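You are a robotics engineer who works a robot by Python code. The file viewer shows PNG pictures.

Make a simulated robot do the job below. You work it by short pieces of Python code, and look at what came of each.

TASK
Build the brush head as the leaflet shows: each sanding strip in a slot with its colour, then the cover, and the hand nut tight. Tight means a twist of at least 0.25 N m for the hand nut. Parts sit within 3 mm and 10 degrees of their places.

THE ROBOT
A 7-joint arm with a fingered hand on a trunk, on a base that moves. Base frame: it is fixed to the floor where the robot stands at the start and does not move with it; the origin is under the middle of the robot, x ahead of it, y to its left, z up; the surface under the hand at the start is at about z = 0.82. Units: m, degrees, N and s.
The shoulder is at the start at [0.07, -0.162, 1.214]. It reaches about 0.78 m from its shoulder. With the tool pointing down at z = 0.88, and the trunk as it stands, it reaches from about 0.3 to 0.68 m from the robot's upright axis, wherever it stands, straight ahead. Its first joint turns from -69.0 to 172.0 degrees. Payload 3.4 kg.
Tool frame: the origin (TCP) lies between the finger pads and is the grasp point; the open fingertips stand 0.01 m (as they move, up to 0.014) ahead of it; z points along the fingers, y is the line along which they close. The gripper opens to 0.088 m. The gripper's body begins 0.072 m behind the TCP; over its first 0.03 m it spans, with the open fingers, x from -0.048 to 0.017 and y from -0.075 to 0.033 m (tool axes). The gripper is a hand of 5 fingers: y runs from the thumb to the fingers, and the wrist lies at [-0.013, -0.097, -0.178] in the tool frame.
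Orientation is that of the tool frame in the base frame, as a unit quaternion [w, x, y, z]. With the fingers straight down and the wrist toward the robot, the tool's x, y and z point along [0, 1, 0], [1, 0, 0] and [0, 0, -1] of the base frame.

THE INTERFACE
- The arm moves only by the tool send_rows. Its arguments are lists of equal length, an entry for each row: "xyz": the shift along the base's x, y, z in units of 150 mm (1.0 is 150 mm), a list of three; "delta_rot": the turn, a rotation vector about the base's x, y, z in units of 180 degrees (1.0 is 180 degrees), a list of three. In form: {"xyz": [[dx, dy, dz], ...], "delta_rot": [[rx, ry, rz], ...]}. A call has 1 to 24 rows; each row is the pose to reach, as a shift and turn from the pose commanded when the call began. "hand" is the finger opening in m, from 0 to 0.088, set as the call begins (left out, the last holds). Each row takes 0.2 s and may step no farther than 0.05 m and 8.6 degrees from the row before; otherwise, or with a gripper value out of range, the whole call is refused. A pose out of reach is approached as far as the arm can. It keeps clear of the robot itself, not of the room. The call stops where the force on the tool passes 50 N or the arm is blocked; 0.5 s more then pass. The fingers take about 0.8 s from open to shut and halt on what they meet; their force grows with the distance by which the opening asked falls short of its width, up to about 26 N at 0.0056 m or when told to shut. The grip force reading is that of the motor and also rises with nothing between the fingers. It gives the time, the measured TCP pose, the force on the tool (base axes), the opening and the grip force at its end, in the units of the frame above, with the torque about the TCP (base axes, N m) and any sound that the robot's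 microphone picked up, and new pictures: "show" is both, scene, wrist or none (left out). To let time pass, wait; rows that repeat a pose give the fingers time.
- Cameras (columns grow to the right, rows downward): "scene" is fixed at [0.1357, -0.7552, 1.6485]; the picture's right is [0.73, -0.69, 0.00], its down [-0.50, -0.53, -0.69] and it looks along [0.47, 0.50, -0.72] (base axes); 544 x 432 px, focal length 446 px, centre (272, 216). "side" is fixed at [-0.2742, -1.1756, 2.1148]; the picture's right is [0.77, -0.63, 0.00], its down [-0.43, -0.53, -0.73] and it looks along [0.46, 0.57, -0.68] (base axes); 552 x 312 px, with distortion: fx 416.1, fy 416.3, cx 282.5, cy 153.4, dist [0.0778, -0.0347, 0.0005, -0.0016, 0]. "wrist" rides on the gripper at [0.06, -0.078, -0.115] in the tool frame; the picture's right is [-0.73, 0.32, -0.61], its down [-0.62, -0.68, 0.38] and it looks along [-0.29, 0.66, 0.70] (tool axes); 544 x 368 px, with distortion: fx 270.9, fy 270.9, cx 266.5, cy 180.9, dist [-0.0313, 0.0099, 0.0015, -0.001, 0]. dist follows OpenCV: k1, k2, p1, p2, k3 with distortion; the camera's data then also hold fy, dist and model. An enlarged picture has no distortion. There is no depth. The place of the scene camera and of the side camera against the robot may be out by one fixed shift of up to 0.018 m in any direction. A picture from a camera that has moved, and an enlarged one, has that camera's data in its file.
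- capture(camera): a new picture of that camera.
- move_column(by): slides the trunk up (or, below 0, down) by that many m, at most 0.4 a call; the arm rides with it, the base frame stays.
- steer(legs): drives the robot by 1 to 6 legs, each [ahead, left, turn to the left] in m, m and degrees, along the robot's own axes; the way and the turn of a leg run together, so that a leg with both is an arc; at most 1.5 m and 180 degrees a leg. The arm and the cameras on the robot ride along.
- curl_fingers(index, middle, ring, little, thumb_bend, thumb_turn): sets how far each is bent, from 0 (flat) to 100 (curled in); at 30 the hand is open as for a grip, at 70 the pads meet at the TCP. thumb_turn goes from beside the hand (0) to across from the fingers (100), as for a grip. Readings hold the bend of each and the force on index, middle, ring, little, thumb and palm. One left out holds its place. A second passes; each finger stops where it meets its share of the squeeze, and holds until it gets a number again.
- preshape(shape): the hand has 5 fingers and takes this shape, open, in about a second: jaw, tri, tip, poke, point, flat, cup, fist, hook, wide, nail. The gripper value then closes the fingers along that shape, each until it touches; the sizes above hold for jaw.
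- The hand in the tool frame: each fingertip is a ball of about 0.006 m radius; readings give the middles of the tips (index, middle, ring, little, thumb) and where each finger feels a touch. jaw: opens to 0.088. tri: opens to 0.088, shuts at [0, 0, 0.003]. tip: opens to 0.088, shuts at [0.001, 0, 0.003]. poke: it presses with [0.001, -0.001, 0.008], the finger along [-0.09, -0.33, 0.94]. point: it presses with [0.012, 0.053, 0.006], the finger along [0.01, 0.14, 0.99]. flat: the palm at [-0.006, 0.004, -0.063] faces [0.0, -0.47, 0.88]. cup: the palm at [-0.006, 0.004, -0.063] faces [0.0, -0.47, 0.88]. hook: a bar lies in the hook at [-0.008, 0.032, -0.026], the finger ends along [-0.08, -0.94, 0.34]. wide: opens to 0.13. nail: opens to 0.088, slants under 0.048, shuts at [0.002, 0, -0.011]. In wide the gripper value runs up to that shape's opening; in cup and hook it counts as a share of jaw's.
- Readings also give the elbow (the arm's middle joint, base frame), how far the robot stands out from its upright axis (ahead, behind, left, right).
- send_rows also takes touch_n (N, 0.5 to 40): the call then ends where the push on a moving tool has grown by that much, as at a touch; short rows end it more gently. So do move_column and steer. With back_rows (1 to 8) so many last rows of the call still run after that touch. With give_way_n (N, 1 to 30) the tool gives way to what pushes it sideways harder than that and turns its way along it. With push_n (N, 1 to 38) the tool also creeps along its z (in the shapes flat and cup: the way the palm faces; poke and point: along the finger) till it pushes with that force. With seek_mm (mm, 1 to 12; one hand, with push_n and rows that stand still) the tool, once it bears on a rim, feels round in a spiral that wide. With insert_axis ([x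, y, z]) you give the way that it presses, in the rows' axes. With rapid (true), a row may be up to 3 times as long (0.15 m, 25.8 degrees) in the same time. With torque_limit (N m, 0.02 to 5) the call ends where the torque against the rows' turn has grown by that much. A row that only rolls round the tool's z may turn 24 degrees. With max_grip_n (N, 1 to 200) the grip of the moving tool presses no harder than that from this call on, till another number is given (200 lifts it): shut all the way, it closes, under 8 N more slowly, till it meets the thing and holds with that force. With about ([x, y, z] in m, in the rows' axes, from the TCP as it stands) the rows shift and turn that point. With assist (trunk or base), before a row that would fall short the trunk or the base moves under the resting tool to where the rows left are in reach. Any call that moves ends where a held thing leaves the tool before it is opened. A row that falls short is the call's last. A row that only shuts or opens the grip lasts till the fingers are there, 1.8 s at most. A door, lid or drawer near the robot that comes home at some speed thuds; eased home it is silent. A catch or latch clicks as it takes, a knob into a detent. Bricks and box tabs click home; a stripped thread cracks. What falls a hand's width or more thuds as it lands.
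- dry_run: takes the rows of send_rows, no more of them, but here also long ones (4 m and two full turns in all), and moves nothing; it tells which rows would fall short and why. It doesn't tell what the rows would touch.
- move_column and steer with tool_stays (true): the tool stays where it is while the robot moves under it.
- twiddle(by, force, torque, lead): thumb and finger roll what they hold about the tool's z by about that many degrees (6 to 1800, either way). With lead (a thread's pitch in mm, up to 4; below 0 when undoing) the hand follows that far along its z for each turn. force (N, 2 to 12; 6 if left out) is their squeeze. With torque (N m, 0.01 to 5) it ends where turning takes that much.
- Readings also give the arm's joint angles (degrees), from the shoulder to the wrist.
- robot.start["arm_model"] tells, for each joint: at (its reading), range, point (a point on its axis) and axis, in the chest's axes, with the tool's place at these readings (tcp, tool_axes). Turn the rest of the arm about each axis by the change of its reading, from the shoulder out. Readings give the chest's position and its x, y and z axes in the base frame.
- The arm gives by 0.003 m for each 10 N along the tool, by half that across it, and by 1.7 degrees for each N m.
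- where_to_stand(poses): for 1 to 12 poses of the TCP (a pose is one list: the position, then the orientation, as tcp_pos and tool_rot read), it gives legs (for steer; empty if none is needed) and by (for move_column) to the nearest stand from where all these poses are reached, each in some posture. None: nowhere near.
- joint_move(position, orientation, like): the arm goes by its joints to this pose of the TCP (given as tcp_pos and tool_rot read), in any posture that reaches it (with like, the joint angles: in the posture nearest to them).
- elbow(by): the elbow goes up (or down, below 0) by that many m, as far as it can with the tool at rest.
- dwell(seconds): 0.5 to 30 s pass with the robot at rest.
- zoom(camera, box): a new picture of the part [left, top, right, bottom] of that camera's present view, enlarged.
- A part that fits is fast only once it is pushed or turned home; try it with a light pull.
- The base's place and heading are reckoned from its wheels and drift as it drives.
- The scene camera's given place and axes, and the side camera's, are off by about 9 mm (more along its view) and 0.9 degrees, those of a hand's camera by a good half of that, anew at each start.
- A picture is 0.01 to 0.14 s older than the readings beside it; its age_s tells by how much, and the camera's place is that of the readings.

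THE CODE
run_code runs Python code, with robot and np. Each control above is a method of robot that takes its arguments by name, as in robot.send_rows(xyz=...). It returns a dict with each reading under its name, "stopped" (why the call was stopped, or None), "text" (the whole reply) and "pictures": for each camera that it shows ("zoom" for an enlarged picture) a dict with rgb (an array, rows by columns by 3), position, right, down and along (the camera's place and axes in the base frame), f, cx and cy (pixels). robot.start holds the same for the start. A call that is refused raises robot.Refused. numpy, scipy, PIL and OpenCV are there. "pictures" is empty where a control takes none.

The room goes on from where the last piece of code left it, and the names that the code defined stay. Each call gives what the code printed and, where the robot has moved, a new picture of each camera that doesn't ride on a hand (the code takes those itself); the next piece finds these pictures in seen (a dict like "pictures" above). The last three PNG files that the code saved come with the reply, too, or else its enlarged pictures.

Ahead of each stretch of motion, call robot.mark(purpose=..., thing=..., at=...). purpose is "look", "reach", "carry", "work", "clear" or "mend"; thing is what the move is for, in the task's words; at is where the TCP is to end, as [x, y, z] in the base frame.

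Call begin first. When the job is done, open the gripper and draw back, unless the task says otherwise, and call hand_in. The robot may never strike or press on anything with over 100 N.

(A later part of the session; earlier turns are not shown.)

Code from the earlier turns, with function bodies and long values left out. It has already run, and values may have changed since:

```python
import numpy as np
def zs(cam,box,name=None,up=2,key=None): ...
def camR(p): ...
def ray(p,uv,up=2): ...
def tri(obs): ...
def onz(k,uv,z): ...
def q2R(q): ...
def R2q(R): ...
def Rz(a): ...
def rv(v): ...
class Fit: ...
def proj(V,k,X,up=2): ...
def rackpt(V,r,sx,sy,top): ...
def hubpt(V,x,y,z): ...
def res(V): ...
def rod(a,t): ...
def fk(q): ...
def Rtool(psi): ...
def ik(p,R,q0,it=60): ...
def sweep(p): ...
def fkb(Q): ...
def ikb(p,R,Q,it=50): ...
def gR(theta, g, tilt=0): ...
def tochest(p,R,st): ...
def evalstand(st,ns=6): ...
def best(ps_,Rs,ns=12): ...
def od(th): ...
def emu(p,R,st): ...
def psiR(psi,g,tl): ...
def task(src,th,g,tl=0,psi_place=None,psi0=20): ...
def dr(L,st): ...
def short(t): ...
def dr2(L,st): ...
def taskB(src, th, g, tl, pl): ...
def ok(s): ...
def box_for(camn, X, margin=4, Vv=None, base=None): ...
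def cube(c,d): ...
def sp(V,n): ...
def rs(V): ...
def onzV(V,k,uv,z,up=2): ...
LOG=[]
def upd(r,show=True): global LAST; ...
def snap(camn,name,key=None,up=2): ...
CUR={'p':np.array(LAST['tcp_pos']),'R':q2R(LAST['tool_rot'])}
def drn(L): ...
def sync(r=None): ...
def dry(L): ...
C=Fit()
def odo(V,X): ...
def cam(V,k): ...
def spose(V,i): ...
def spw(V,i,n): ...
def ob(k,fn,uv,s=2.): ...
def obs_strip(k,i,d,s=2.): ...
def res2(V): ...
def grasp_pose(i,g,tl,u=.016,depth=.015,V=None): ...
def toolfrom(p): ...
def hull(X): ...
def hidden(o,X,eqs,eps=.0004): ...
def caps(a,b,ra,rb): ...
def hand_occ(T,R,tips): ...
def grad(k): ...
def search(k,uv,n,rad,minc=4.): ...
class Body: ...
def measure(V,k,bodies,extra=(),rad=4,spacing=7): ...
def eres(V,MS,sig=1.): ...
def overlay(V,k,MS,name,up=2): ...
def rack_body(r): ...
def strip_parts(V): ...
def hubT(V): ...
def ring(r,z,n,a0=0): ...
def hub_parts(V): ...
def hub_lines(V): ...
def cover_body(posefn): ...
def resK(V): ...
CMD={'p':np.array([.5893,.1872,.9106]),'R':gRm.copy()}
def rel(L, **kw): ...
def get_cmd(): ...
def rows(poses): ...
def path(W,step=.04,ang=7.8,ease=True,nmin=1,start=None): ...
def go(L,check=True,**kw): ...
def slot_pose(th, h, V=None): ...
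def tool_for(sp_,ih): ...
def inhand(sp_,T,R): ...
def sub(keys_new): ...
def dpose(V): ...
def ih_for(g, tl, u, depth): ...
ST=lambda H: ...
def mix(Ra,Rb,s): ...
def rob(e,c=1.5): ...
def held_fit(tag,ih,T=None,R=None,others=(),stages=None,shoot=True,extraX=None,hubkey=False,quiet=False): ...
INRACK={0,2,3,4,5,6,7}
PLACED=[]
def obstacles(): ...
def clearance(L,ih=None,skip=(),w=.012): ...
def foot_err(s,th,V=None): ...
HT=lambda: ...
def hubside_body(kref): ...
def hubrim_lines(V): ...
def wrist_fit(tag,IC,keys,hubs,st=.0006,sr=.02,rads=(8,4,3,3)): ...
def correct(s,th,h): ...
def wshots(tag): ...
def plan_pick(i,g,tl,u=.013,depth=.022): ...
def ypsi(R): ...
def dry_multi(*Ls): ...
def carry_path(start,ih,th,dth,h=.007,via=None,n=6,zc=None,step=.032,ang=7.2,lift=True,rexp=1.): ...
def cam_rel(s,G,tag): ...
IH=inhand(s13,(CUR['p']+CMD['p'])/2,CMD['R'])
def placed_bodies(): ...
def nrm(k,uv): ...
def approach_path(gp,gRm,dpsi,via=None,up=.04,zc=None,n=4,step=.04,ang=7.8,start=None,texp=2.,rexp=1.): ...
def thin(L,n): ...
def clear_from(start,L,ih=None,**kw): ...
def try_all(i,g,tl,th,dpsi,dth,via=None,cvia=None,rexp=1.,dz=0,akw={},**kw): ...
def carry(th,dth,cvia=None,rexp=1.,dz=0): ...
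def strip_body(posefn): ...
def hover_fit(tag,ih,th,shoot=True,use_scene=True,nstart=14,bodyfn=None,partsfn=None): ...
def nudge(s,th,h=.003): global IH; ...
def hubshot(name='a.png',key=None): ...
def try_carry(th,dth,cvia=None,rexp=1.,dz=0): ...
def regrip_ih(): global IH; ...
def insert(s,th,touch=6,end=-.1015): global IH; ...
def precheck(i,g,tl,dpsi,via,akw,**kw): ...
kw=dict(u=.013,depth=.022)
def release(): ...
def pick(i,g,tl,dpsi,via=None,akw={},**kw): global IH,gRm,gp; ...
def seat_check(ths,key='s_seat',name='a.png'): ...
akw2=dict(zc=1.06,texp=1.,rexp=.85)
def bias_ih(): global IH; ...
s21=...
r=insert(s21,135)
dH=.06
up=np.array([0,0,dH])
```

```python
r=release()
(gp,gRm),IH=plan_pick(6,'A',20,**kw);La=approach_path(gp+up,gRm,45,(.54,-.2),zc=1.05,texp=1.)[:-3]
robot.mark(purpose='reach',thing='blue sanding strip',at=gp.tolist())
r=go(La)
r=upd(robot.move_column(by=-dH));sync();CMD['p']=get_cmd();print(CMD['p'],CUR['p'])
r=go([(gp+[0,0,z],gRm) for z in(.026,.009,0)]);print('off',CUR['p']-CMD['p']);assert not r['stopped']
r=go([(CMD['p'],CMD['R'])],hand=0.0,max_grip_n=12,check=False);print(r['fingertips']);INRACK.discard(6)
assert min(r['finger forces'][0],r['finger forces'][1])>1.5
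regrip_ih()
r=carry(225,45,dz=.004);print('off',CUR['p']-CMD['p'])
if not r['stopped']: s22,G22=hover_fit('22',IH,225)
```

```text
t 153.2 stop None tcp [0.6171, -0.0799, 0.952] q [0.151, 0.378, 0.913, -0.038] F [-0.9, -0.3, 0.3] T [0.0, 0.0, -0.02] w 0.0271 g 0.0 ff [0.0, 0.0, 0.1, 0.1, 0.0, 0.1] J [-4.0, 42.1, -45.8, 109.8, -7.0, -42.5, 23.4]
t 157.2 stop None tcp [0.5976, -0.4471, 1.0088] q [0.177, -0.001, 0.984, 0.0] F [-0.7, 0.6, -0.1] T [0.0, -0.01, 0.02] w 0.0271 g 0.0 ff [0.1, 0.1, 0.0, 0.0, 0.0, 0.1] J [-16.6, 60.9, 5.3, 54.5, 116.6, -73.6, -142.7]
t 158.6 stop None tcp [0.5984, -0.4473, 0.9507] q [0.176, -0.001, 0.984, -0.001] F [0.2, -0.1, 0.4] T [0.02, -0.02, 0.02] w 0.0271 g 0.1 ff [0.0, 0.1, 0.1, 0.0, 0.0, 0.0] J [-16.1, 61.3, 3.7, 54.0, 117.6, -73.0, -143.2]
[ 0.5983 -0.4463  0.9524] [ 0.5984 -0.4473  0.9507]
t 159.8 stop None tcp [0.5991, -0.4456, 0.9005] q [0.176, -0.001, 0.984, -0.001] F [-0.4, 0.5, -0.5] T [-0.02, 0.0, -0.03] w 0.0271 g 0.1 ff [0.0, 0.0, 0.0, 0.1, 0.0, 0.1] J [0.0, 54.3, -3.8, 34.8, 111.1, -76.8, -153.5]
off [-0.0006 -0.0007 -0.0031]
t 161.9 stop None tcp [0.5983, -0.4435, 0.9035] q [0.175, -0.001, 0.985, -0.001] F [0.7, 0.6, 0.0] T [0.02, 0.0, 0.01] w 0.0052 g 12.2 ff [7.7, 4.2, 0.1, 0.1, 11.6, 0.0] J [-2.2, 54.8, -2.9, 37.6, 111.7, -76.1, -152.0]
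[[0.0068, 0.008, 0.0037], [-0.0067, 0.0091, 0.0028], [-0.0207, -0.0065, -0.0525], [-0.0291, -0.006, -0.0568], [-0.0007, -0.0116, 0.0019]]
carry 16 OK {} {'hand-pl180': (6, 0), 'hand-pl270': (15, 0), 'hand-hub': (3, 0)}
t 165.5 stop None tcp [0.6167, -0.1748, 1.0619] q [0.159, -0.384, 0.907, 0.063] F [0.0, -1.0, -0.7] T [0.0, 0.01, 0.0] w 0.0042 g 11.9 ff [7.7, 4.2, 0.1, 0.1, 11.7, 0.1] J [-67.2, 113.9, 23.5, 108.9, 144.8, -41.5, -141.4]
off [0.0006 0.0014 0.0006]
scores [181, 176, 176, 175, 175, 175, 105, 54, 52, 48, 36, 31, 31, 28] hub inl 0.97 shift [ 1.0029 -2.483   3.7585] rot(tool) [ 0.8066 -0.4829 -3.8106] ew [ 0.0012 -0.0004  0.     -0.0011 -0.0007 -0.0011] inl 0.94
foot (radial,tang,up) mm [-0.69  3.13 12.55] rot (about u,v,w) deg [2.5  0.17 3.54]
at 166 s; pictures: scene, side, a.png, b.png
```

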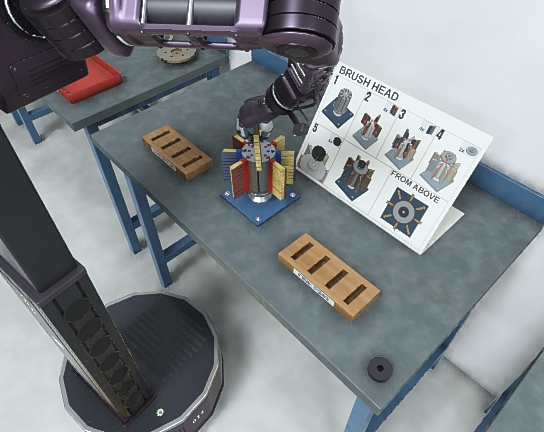

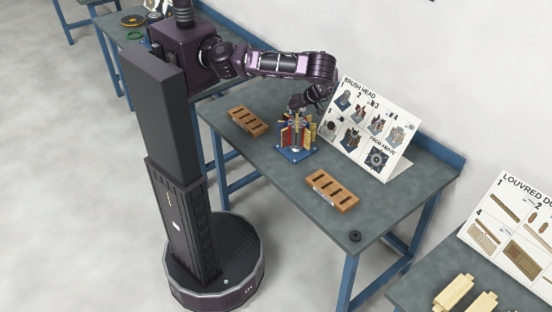

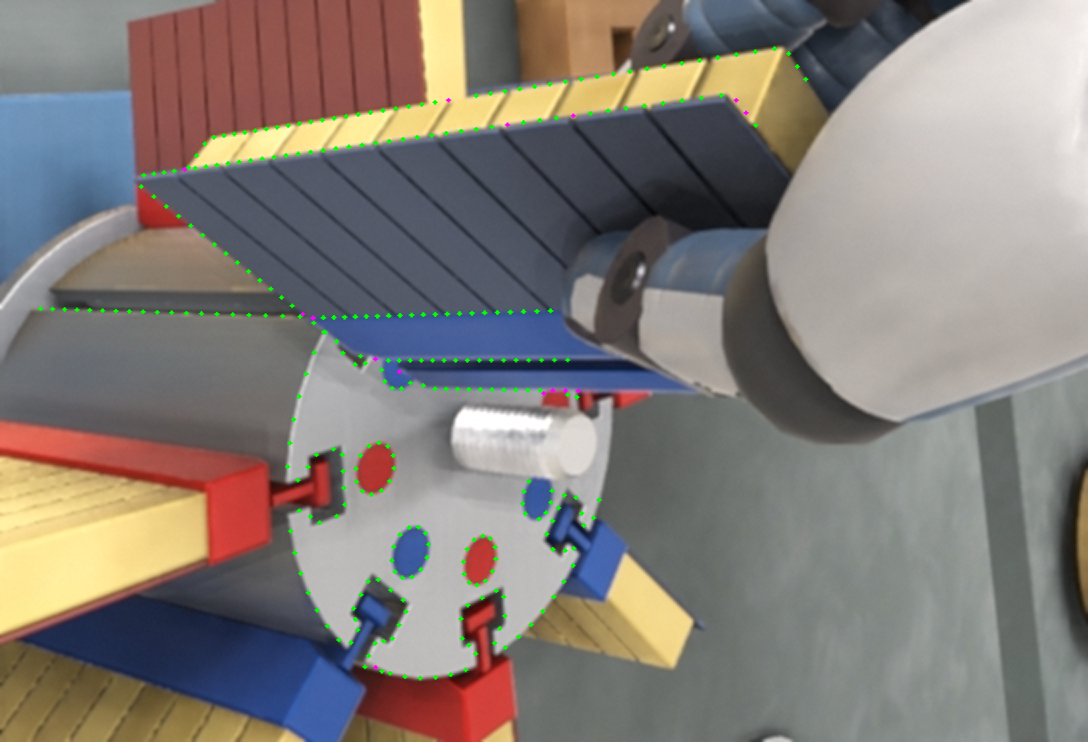

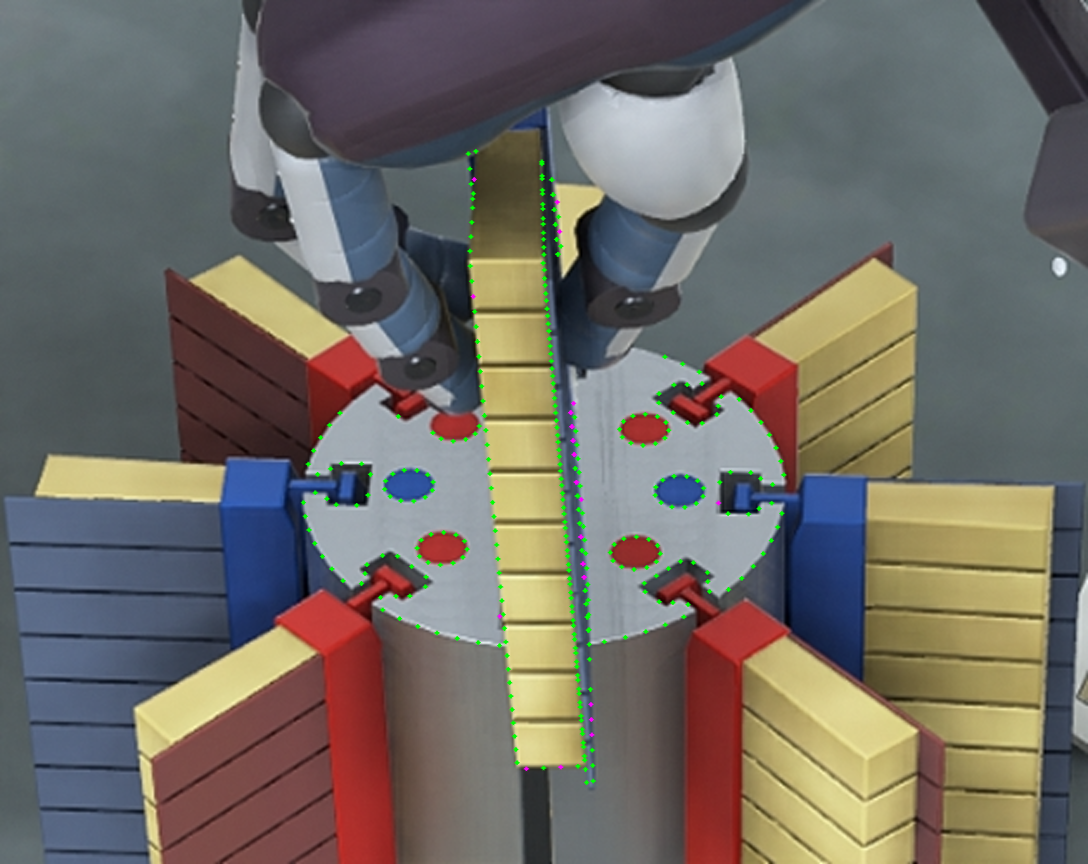

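```python
def insert(s,th,touch=6,end=-.1015):
    global IH
    e,_=foot_err(s,th);(ep,eR),IH=correct(s,th,end);z0=ep[2]-end
    hs=[h for h in(.008,.0055,.003,0,-.005,-.015,-.03,-.045,-.06,-.075,-.088,-.096,end) if h<e[2]-.001]
    L=[(np.r_[ep[:2],z0+h],eR) for h in hs]
    robot.mark(purpose='work',thing=('red' if th%90==0 else 'blue')+' sanding strip',at=ep.tolist())
    r=go(L,touch_n=touch);print('depth by command',round((CMD['p'][2]-z0)*1000,1));return r
r=insert(s22,225)
hubshot();p=snap('wrist','b.png');print(LAST['elbow'])
```

```text
foot (radial,tang,up) mm [-0.69  3.13 12.55] rot (about u,v,w) deg [2.5  0.17 3.54]
Traceback (most recent call last):
  File "code76", line 9, in <module>
    r=insert(s22,225)
  File "code76", line 8, in insert
    r=go(L,touch_n=touch);print('depth by command',round((CMD['p'][2]-z0)*1000,1));return r
  File "code33", line 26, in go
    if d!='OK': raise RuntimeError('dry run: '+d)
                ^^^^^^^^^^^^^^^^^^^^^^^^^^^^^^^^^
RuntimeError: dry run: r5,6,7,8,9,10,11,12,13:j1,5:0.0
at 166 s; pictures: scene, side
```

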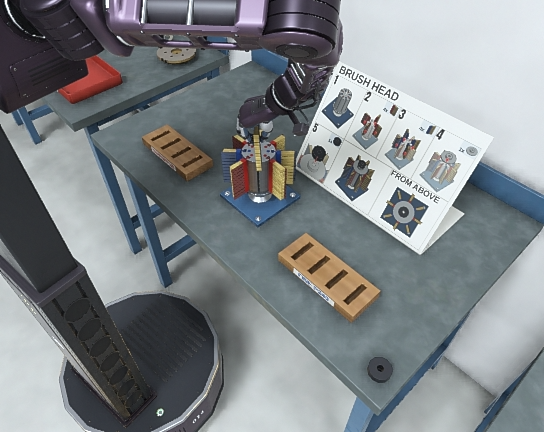

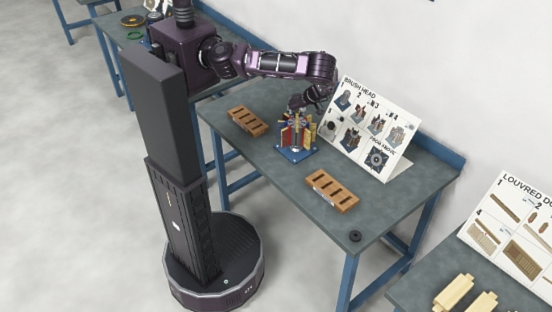

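```python
print(robot.dry_run(**rows([correct(s22,225,h)[0] for h in(.008,.004,-.02,-.1)]))['text'].split('\nfingertips')[0])
ihm=nudge(s22,225,h=.006)
s23,G23=hover_fit('23',ihm,225,nstart=8)
```

```text
would fall short: row 3, 4 (row 3: joint 1, 5 at its end (1 is at the shoulder); short by 0.02 m and 0.0 degrees; another posture of the arm reaches the last pose; with assist the robot looks for a place from which the rows are in reach)
t 166.4 stop None tcp [0.616, -0.1748, 1.0567] q [0.155, -0.35, 0.92, 0.082] F [-0.3, -0.6, -1.3] T [0.0, 0.0, 0.0] w 0.0047 g 12.1 ff [8.5, 3.1, 0.0, 0.0, 11.5, 0.0] J [-65.1, 116.8, 17.0, 107.9, 157.1, -39.2, -149.5]
off [0.0016 0.0002 0.0017]
scores [147, 146, 146, 146, 146, 141, 117, 45] hub inl 0.99 shift [ 0.1184  1.6798 -1.0292] rot(tool) [-1.2892 -0.0456  3.523 ] ew [ 0.0002  0.0004  0.0012  0.0002 -0.0002 -0.0009] inl 0.95
foot (radial,tang,up) mm [-1.8  -1.33  6.35] rot (about u,v,w) deg [-2.75  0.7  -3.08]
at 166 s; pictures: scene, side, a.png, b.png
```

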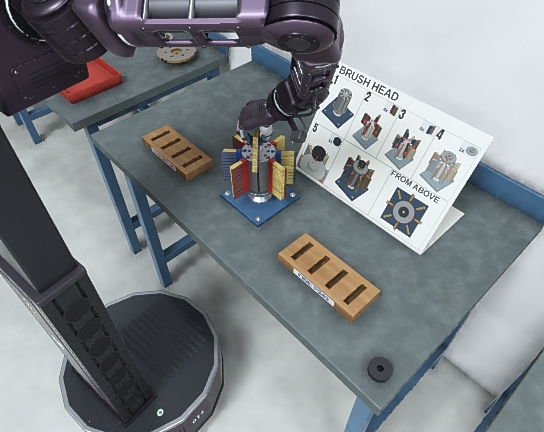

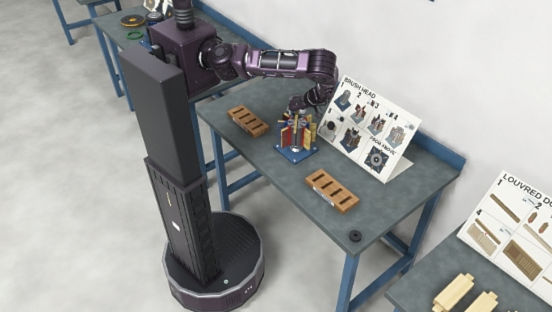

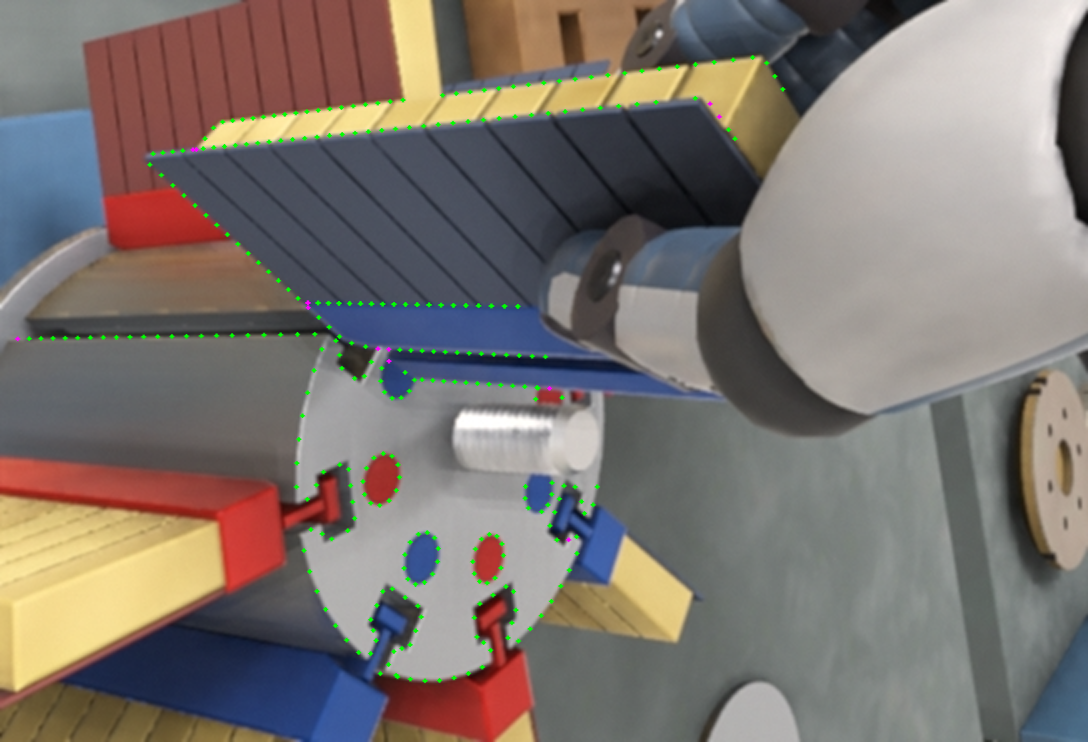

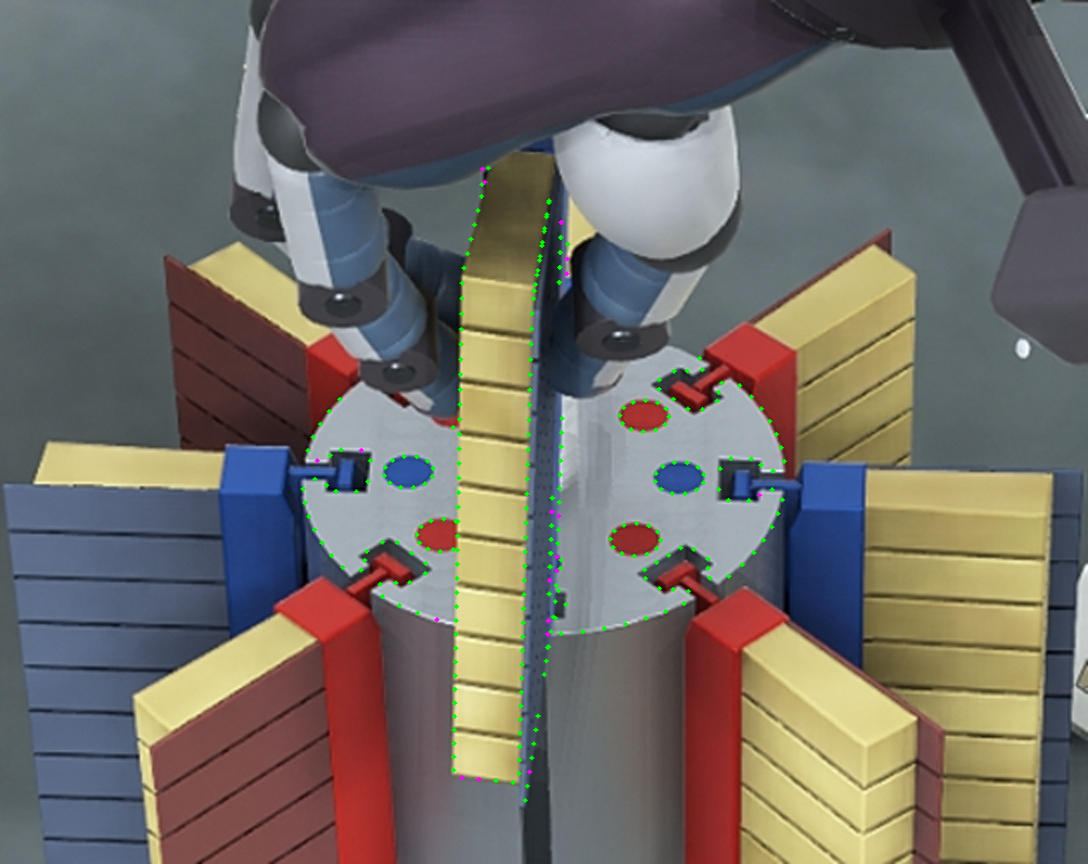

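```python
ihm=nudge(s23,225,h=.003)
s24,G24=hover_fit('24',ihm,225,nstart=8);print(LAST['fingertips'],LAST.get('touch'))
```

```text
t 167.3 stop None tcp [0.6148, -0.1753, 1.0517] q [0.158, -0.379, 0.91, 0.061] F [0.0, -1.4, 0.2] T [-0.01, 0.02, 0.01] w 0.0047 g 12.2 ff [8.3, 3.5, 0.1, 0.0, 11.9, 0.0] J [-64.5, 118.7, 15.8, 109.1, 154.2, -37.4, -149.1]
off [ 0.0013  0.0002 -0.0002]
scores [152, 151, 140, 140, 138, 128, 128, 127] hub inl 0.98 shift [-0.2916 -0.7117  1.5643] rot(tool) [ 0.0803  0.2318 -1.0432] ew [ 0.0002  0.0003  0.0011  0.0004  0.0001 -0.0005] inl 0.91
foot (radial,tang,up) mm [1.18 0.36 2.45] rot (about u,v,w) deg [ 0.58 -0.21  0.93]
[[0.0057, 0.007, 0.0036], [-0.0082, 0.0078, 0.0021], [-0.0216, -0.0045, -0.0554], [-0.031, -0.0038, -0.0593], [-0.0002, -0.0107, 0.0026]] [[0.0057, 0.0041, 0.0041], [-0.0078, 0.0046, 0.0033], None, None, [-0.0001, -0.008, 0.0032]]
at 167 s; pictures: scene, side, a.png, b.png
```

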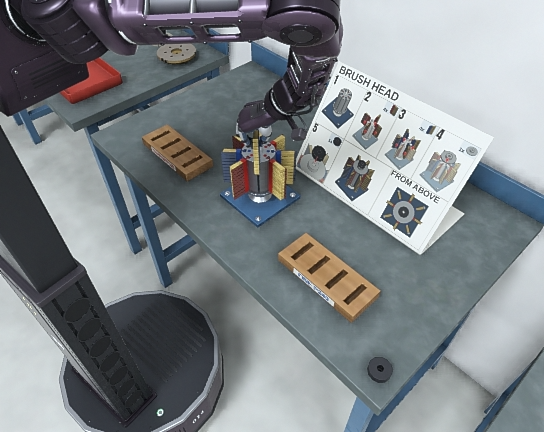

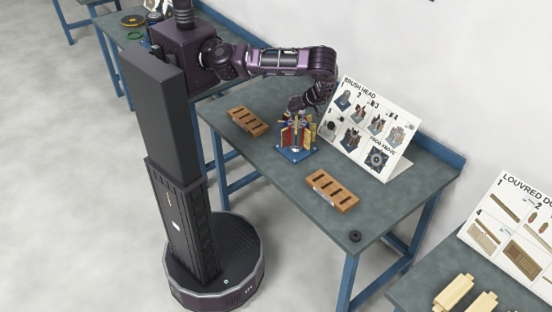

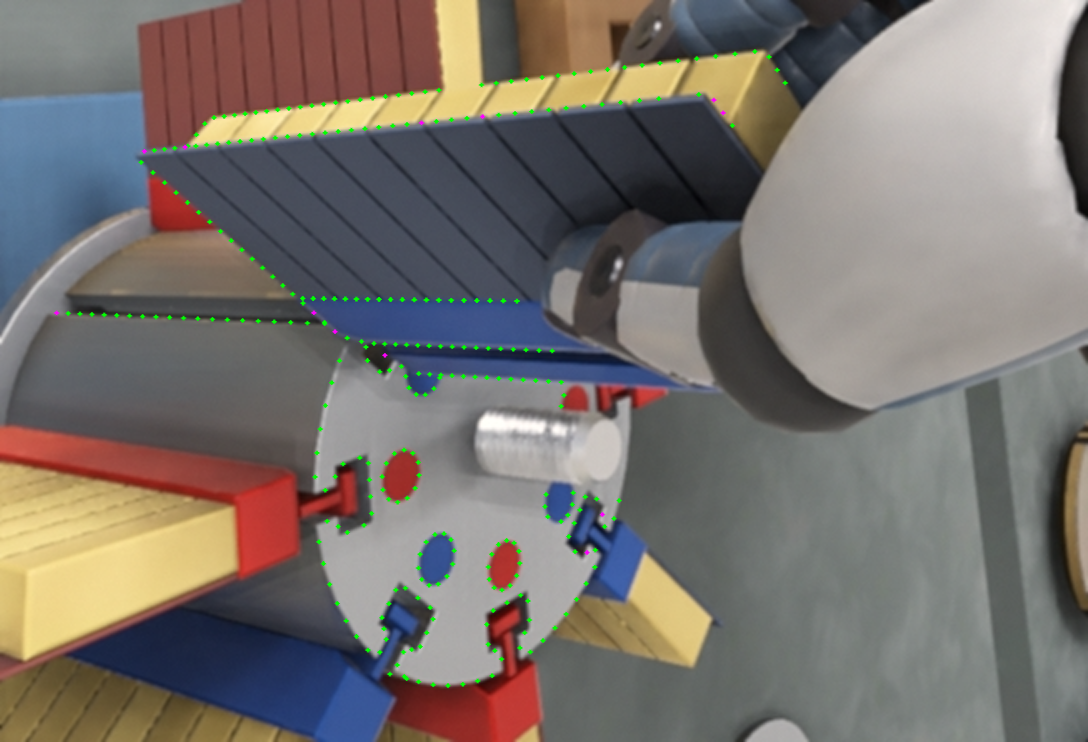

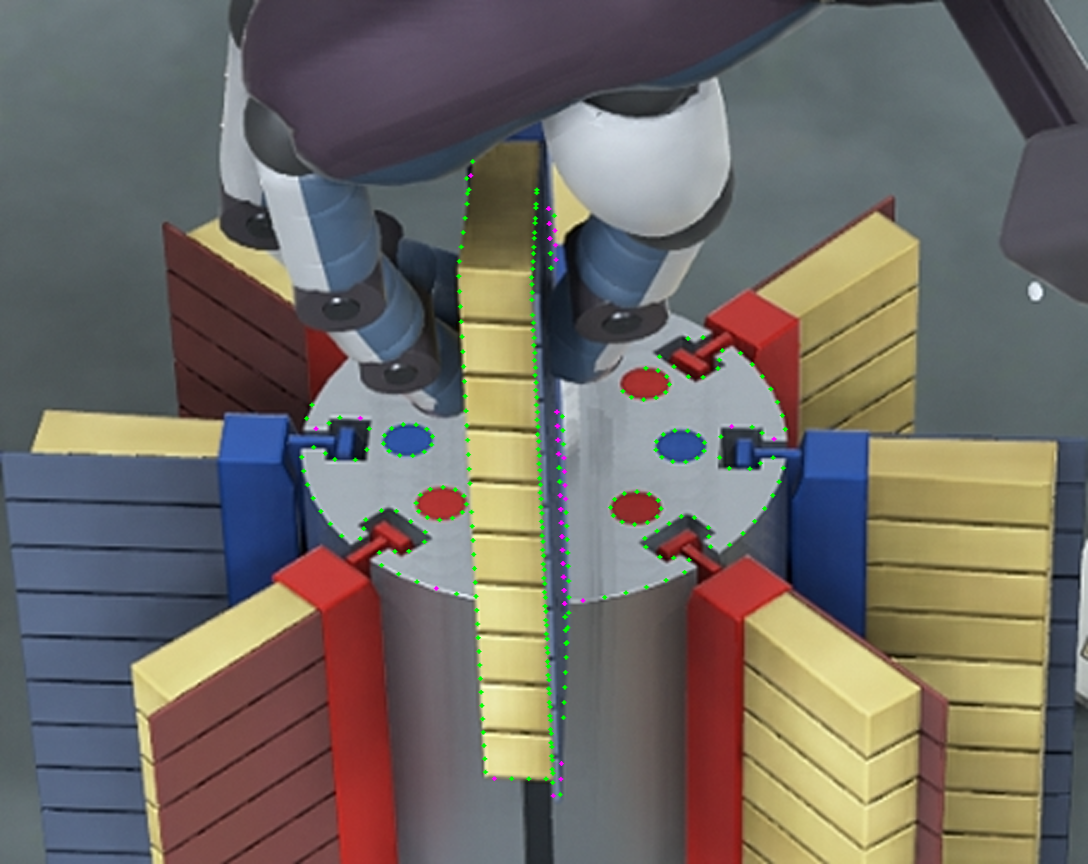

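```python
robot.mark(purpose='work',thing='blue sanding strip',at=(CMD['p']-[0,0,.103]).tolist())
z0=CUR['p'][2]
r=upd(robot.move_column(by=-0.1035,touch_n=7));sync();CMD['p']=get_cmd();print(CMD['p'],z0-CUR['p'][2]);print(r['text'])
hubshot();p=snap('wrist','b.png')
```

```text
t 169.2 stop the force on the tool changed by as much as was asked; the commanded pose is now the measured one tcp [0.6145, -0.1756, 1.0469] q [0.157, -0.379, 0.91, 0.06] F [-0.3, 0.2, -0.5] T [0.02, 0.02, -0.02] w 0.0038 g 12.2 ff [8.5, 4.2, 0.1, 0.0, 12.2, 0.0] J [-67.0, 117.8, 18.4, 108.3, 152.3, -37.6, -147.9]
[ 0.6138 -0.1763  1.0469] 0.0048000000000001375
time_s: 169.2
tcp_pos: [0.6145, -0.1756, 1.0469]
tool_rot: [0.157, -0.379, 0.91, 0.06]
contact_force: [-0.3, 0.2, -0.5]
wrist_torque: [0.02, 0.02, -0.02]
gripper_width: 0.0038
grip_force: 12.2
shape: tri
bend: [68.0, 68.0, 100.0, 100.0, 67.0, 100.0]
finger forces: [8.5, 4.2, 0.1, 0.0, 12.2, 0.0]
fingertips: [[0.0074, 0.0068, 0.0041], [-0.0079, 0.009, 0.0032], [-0.0216, -0.0045, -0.0554], [-0.031, -0.0038, -0.0593], [-0.0007, -0.011, 0.0029]]
touch: [[0.0059, 0.004, 0.0046], [-0.0081, 0.0051, 0.0033], -, -, [-0.0013, -0.0072, 0.0027]]
joint angles: [-67.0, 117.8, 18.4, 108.3, 152.3, -37.6, -147.9]
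elbow: [0.526, -0.3797, 1.4248]
trunk travel left (down, up): [-0.878, 0.062]
robot x, y, heading: [0.2424, 0.0135, 7.9]
stands out: [0.409, 0.261, 0.261, 0.508]
chest position: [0.2462, 0.0137, 1.3917]
chest axes: [[0.9901, 0.1402, -0.0012], [-0.1402, 0.9901, 0.0022], [0.0015, -0.002, 1.0]]
stopped: the force on the tool changed by as much as was asked; the commanded pose is now the measured one
at 169 s; pictures: scene, side, a.png, b.png
```

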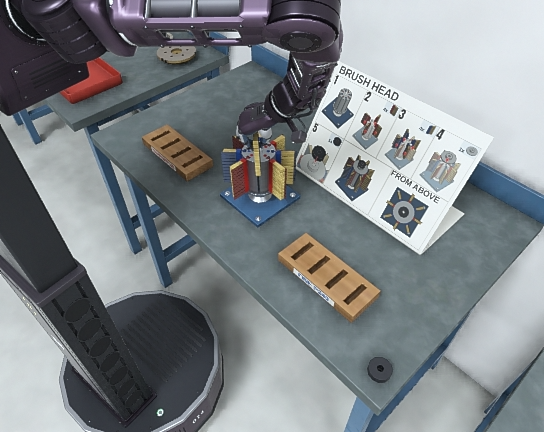

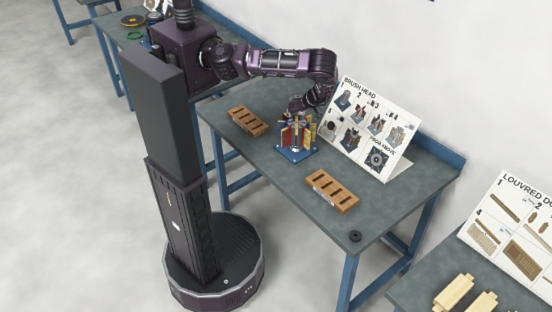

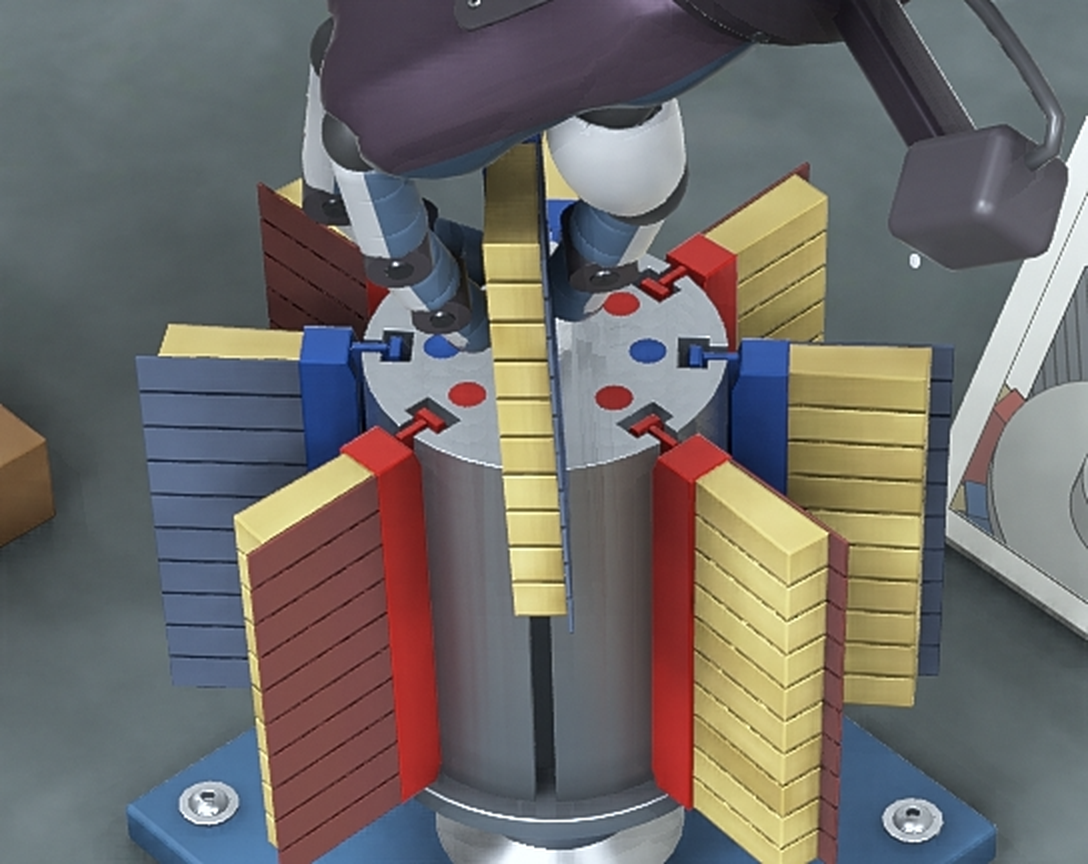

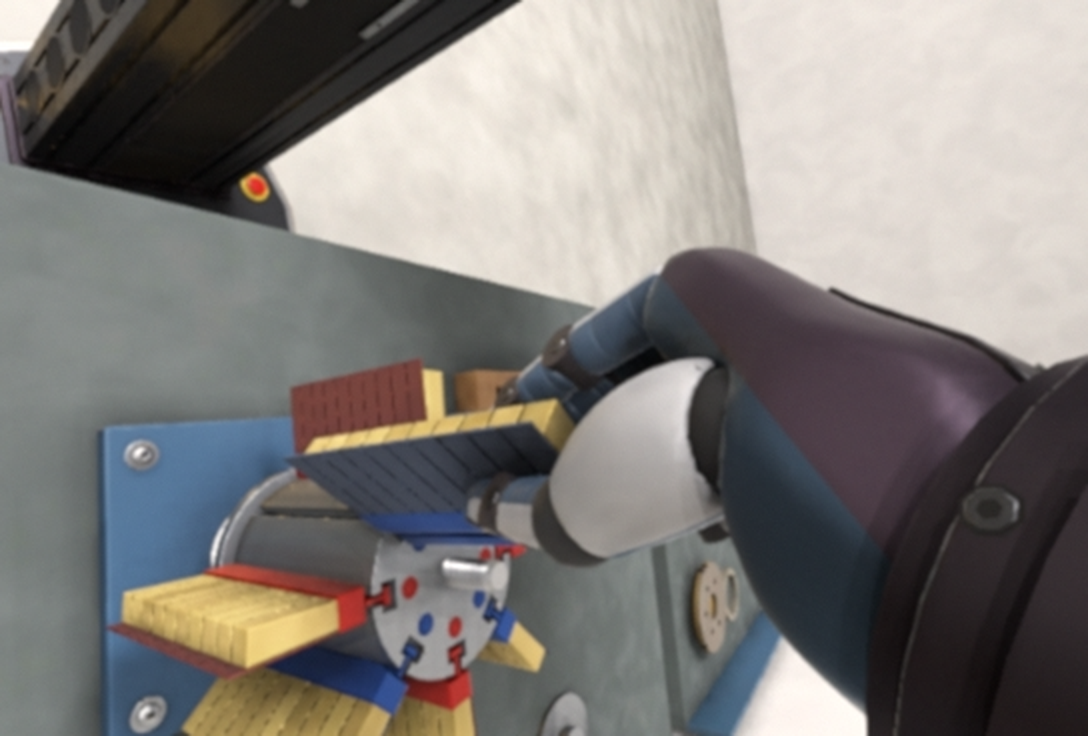

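```python
ihm=inhand(s24,np.array(LOG[-2]['tcp_pos']),q2R(LOG[-2]['tool_rot']))
s25,G25=hover_fit('25',ihm,225,nstart=12)
zs('wrist',box_for('wrist',cube(hubT(C.v)[0]+od(225)*.036,[.014,.014,.012]),2,C.v),'c.png')
```

```text
scores [166, 163, 159, 157, 157, 147, 146, 134, 134, 124, 78, 77] hub inl 0.98 shift [ 0.7134  0.7942 -1.0096] rot(tool) [ 0.2421 -1.5151 -3.3246] ew [-0.0002  0.0001  0.0008  0.0002  0.0002 -0.0009] inl 0.94
foot (radial,tang,up) mm [-1.28  0.27 -2.51] rot (about u,v,w) deg [2.   1.13 3.98]
at 169 s; pictures: a.png, b.png, c.png
```

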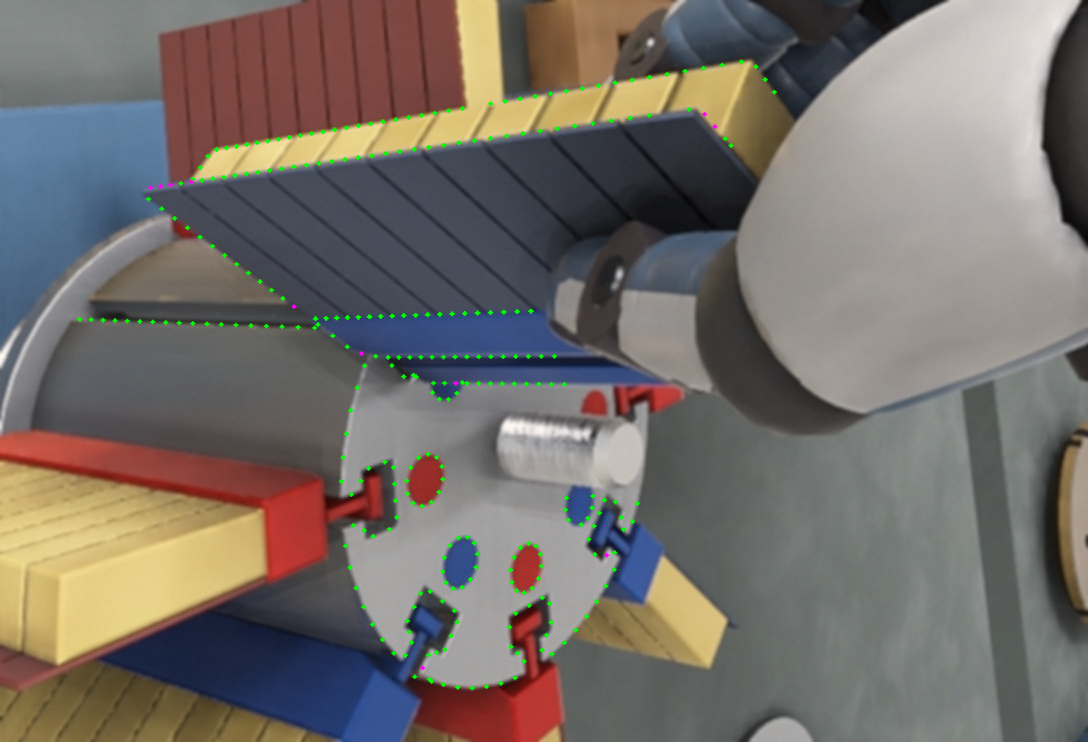

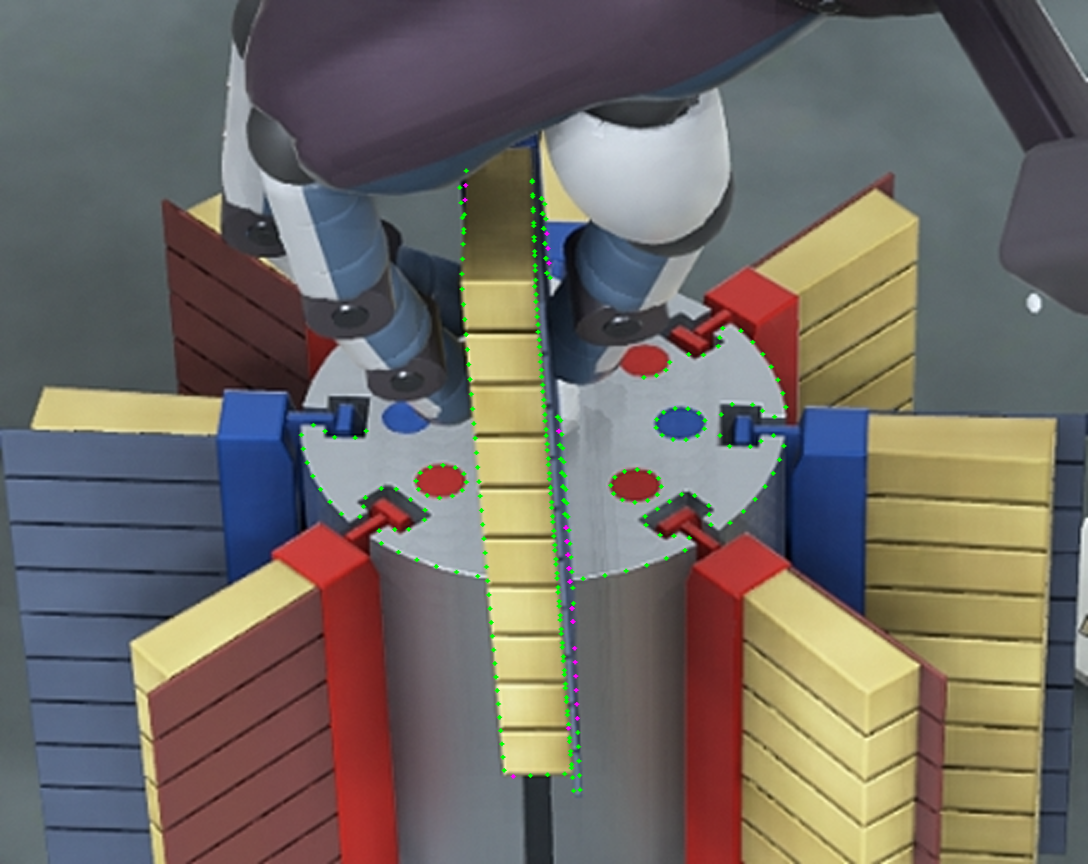

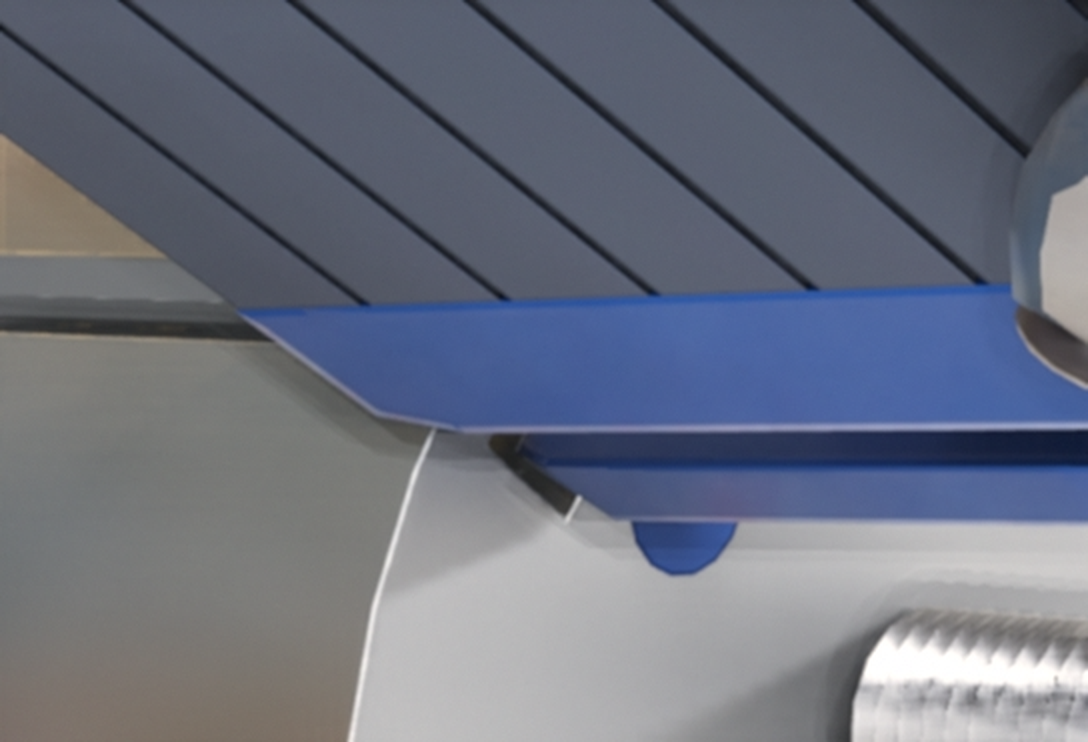

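```python
t_,Rs_=slot_pose(225,0)
Rn=rv(Rs_@np.radians([-1.0,-1.0,-2.0]))@CMD['R'];a=CMD['p'].copy()
for L in([(a+[0,0,z],Rn) for z in(0,-.003,-.007)],[(a+[0,0,z],Rn) for z in(0,-.003,-.007,-.02,-.05,-.098)]): print(dry(L))
L=[(a+[0,0,z],Rn) for z in(0,-.003,-.007)]
r=go(L,touch_n=8)
s26,G26=hover_fit('26',inhand(s25,np.array(LOG[-2]['tcp_pos']),q2R(LOG[-2]['tool_rot'])),225,nstart=8)
```

```text
OK
r4,5,6:j1,5:0.0
t 170.4 stop None tcp [0.6136, -0.1761, 1.0398] q [0.147, -0.362, 0.918, 0.063] F [-0.3, 0.5, -0.4] T [0.01, 0.05, 0.01] w 0.0038 g 11.6 ff [8.3, 4.2, 0.0, 0.0, 12.1, 0.0] J [-67.6, 121.7, 14.3, 106.8, 162.3, -35.7, -155.0]
scores [136, 132, 129, 127, 123, 119, 119, 119] hub inl 0.98 shift [ 0.0755 -0.6972  0.9667] rot(tool) [-0.1515 -1.0594 -0.0779] ew [-0.      0.0002  0.0006  0.0001  0.0005 -0.0007] inl 0.9
foot (radial,tang,up) mm [ 0.04  0.16 -8.59] rot (about u,v,w) deg [0.82 1.28 2.09]
at 170 s; pictures: scene, side, a.png, b.png
```

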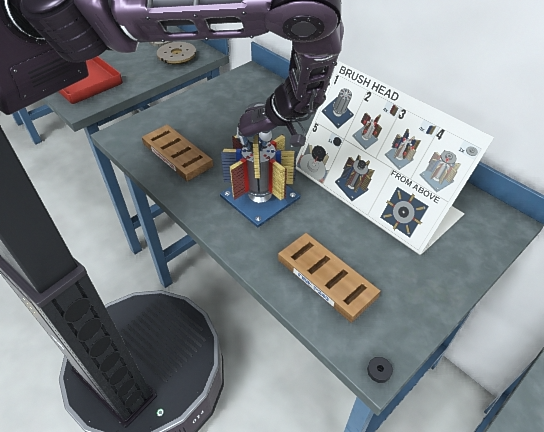

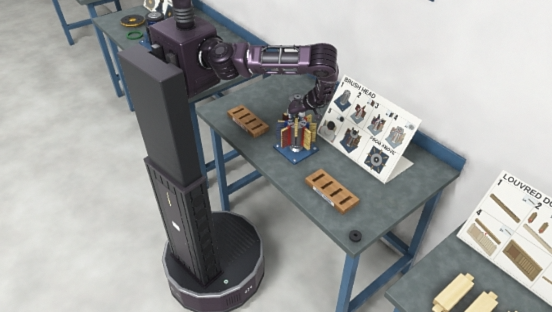

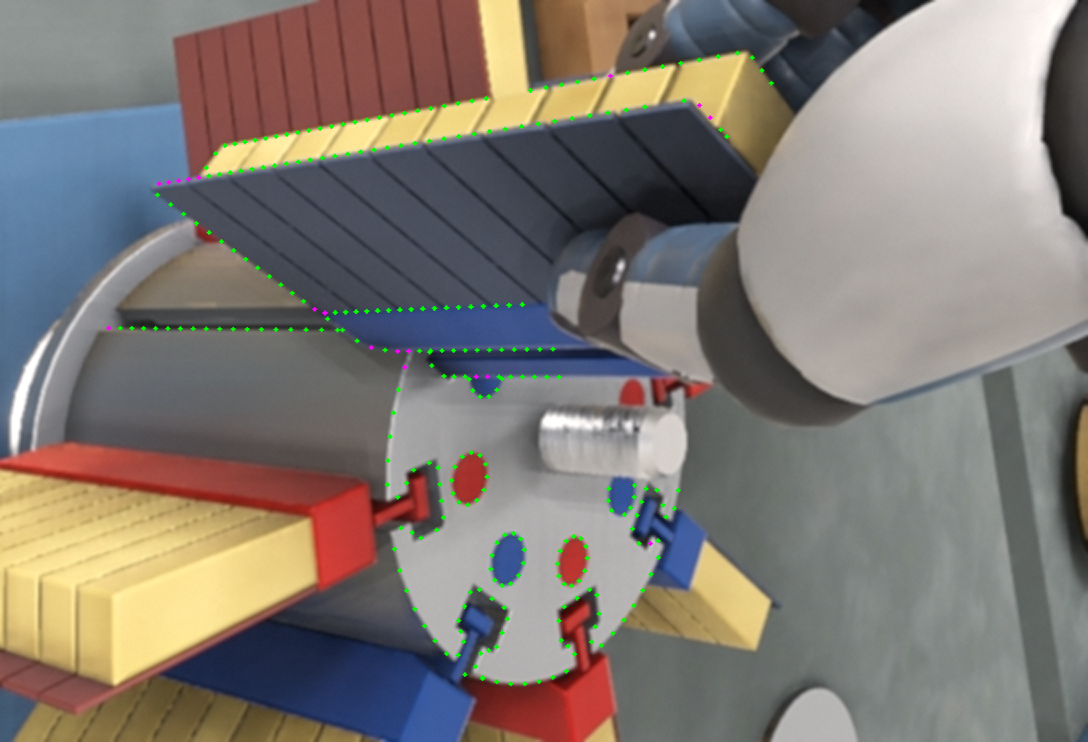

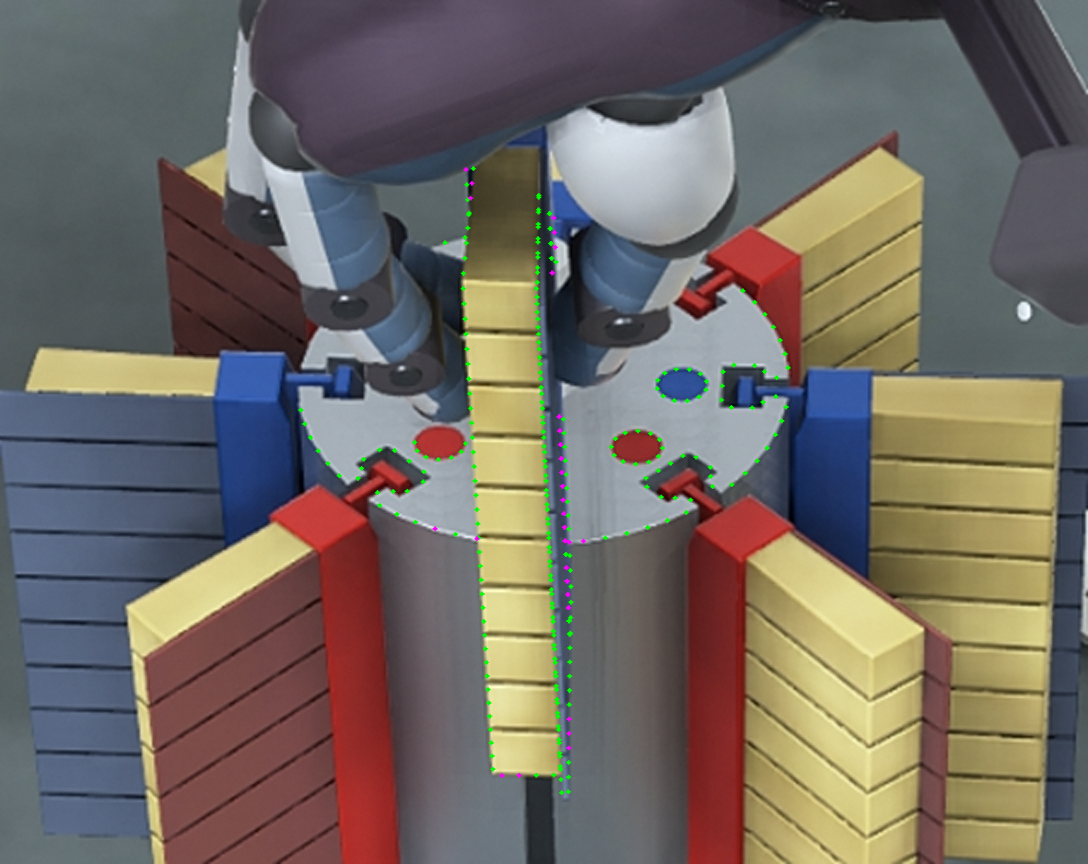

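```python
z0=CUR['p'][2]
r=upd(robot.move_column(by=-0.0915,touch_n=10));sync();CMD['p']=get_cmd();print(CMD['p'],z0-CUR['p'][2],r['chest position'])
hubshot();p=snap('wrist','b.png')
```

```text
t 176.6 stop None tcp [0.6136, -0.1746, 0.95] q [0.147, -0.362, 0.918, 0.063] F [2.2, 2.4, 1.8] T [0.0, 0.03, 0.02] w 0.0038 g 12.1 ff [8.2, 3.7, 0.1, 0.0, 11.8, 0.1] J [-67.2, 122.0, 13.8, 106.8, 163.0, -35.7, -155.5]
[ 0.6138 -0.1761  0.9482] 0.0898000000000001 [0.246, 0.0141, 1.3021]
at 177 s; pictures: scene, side, a.png, b.png
```

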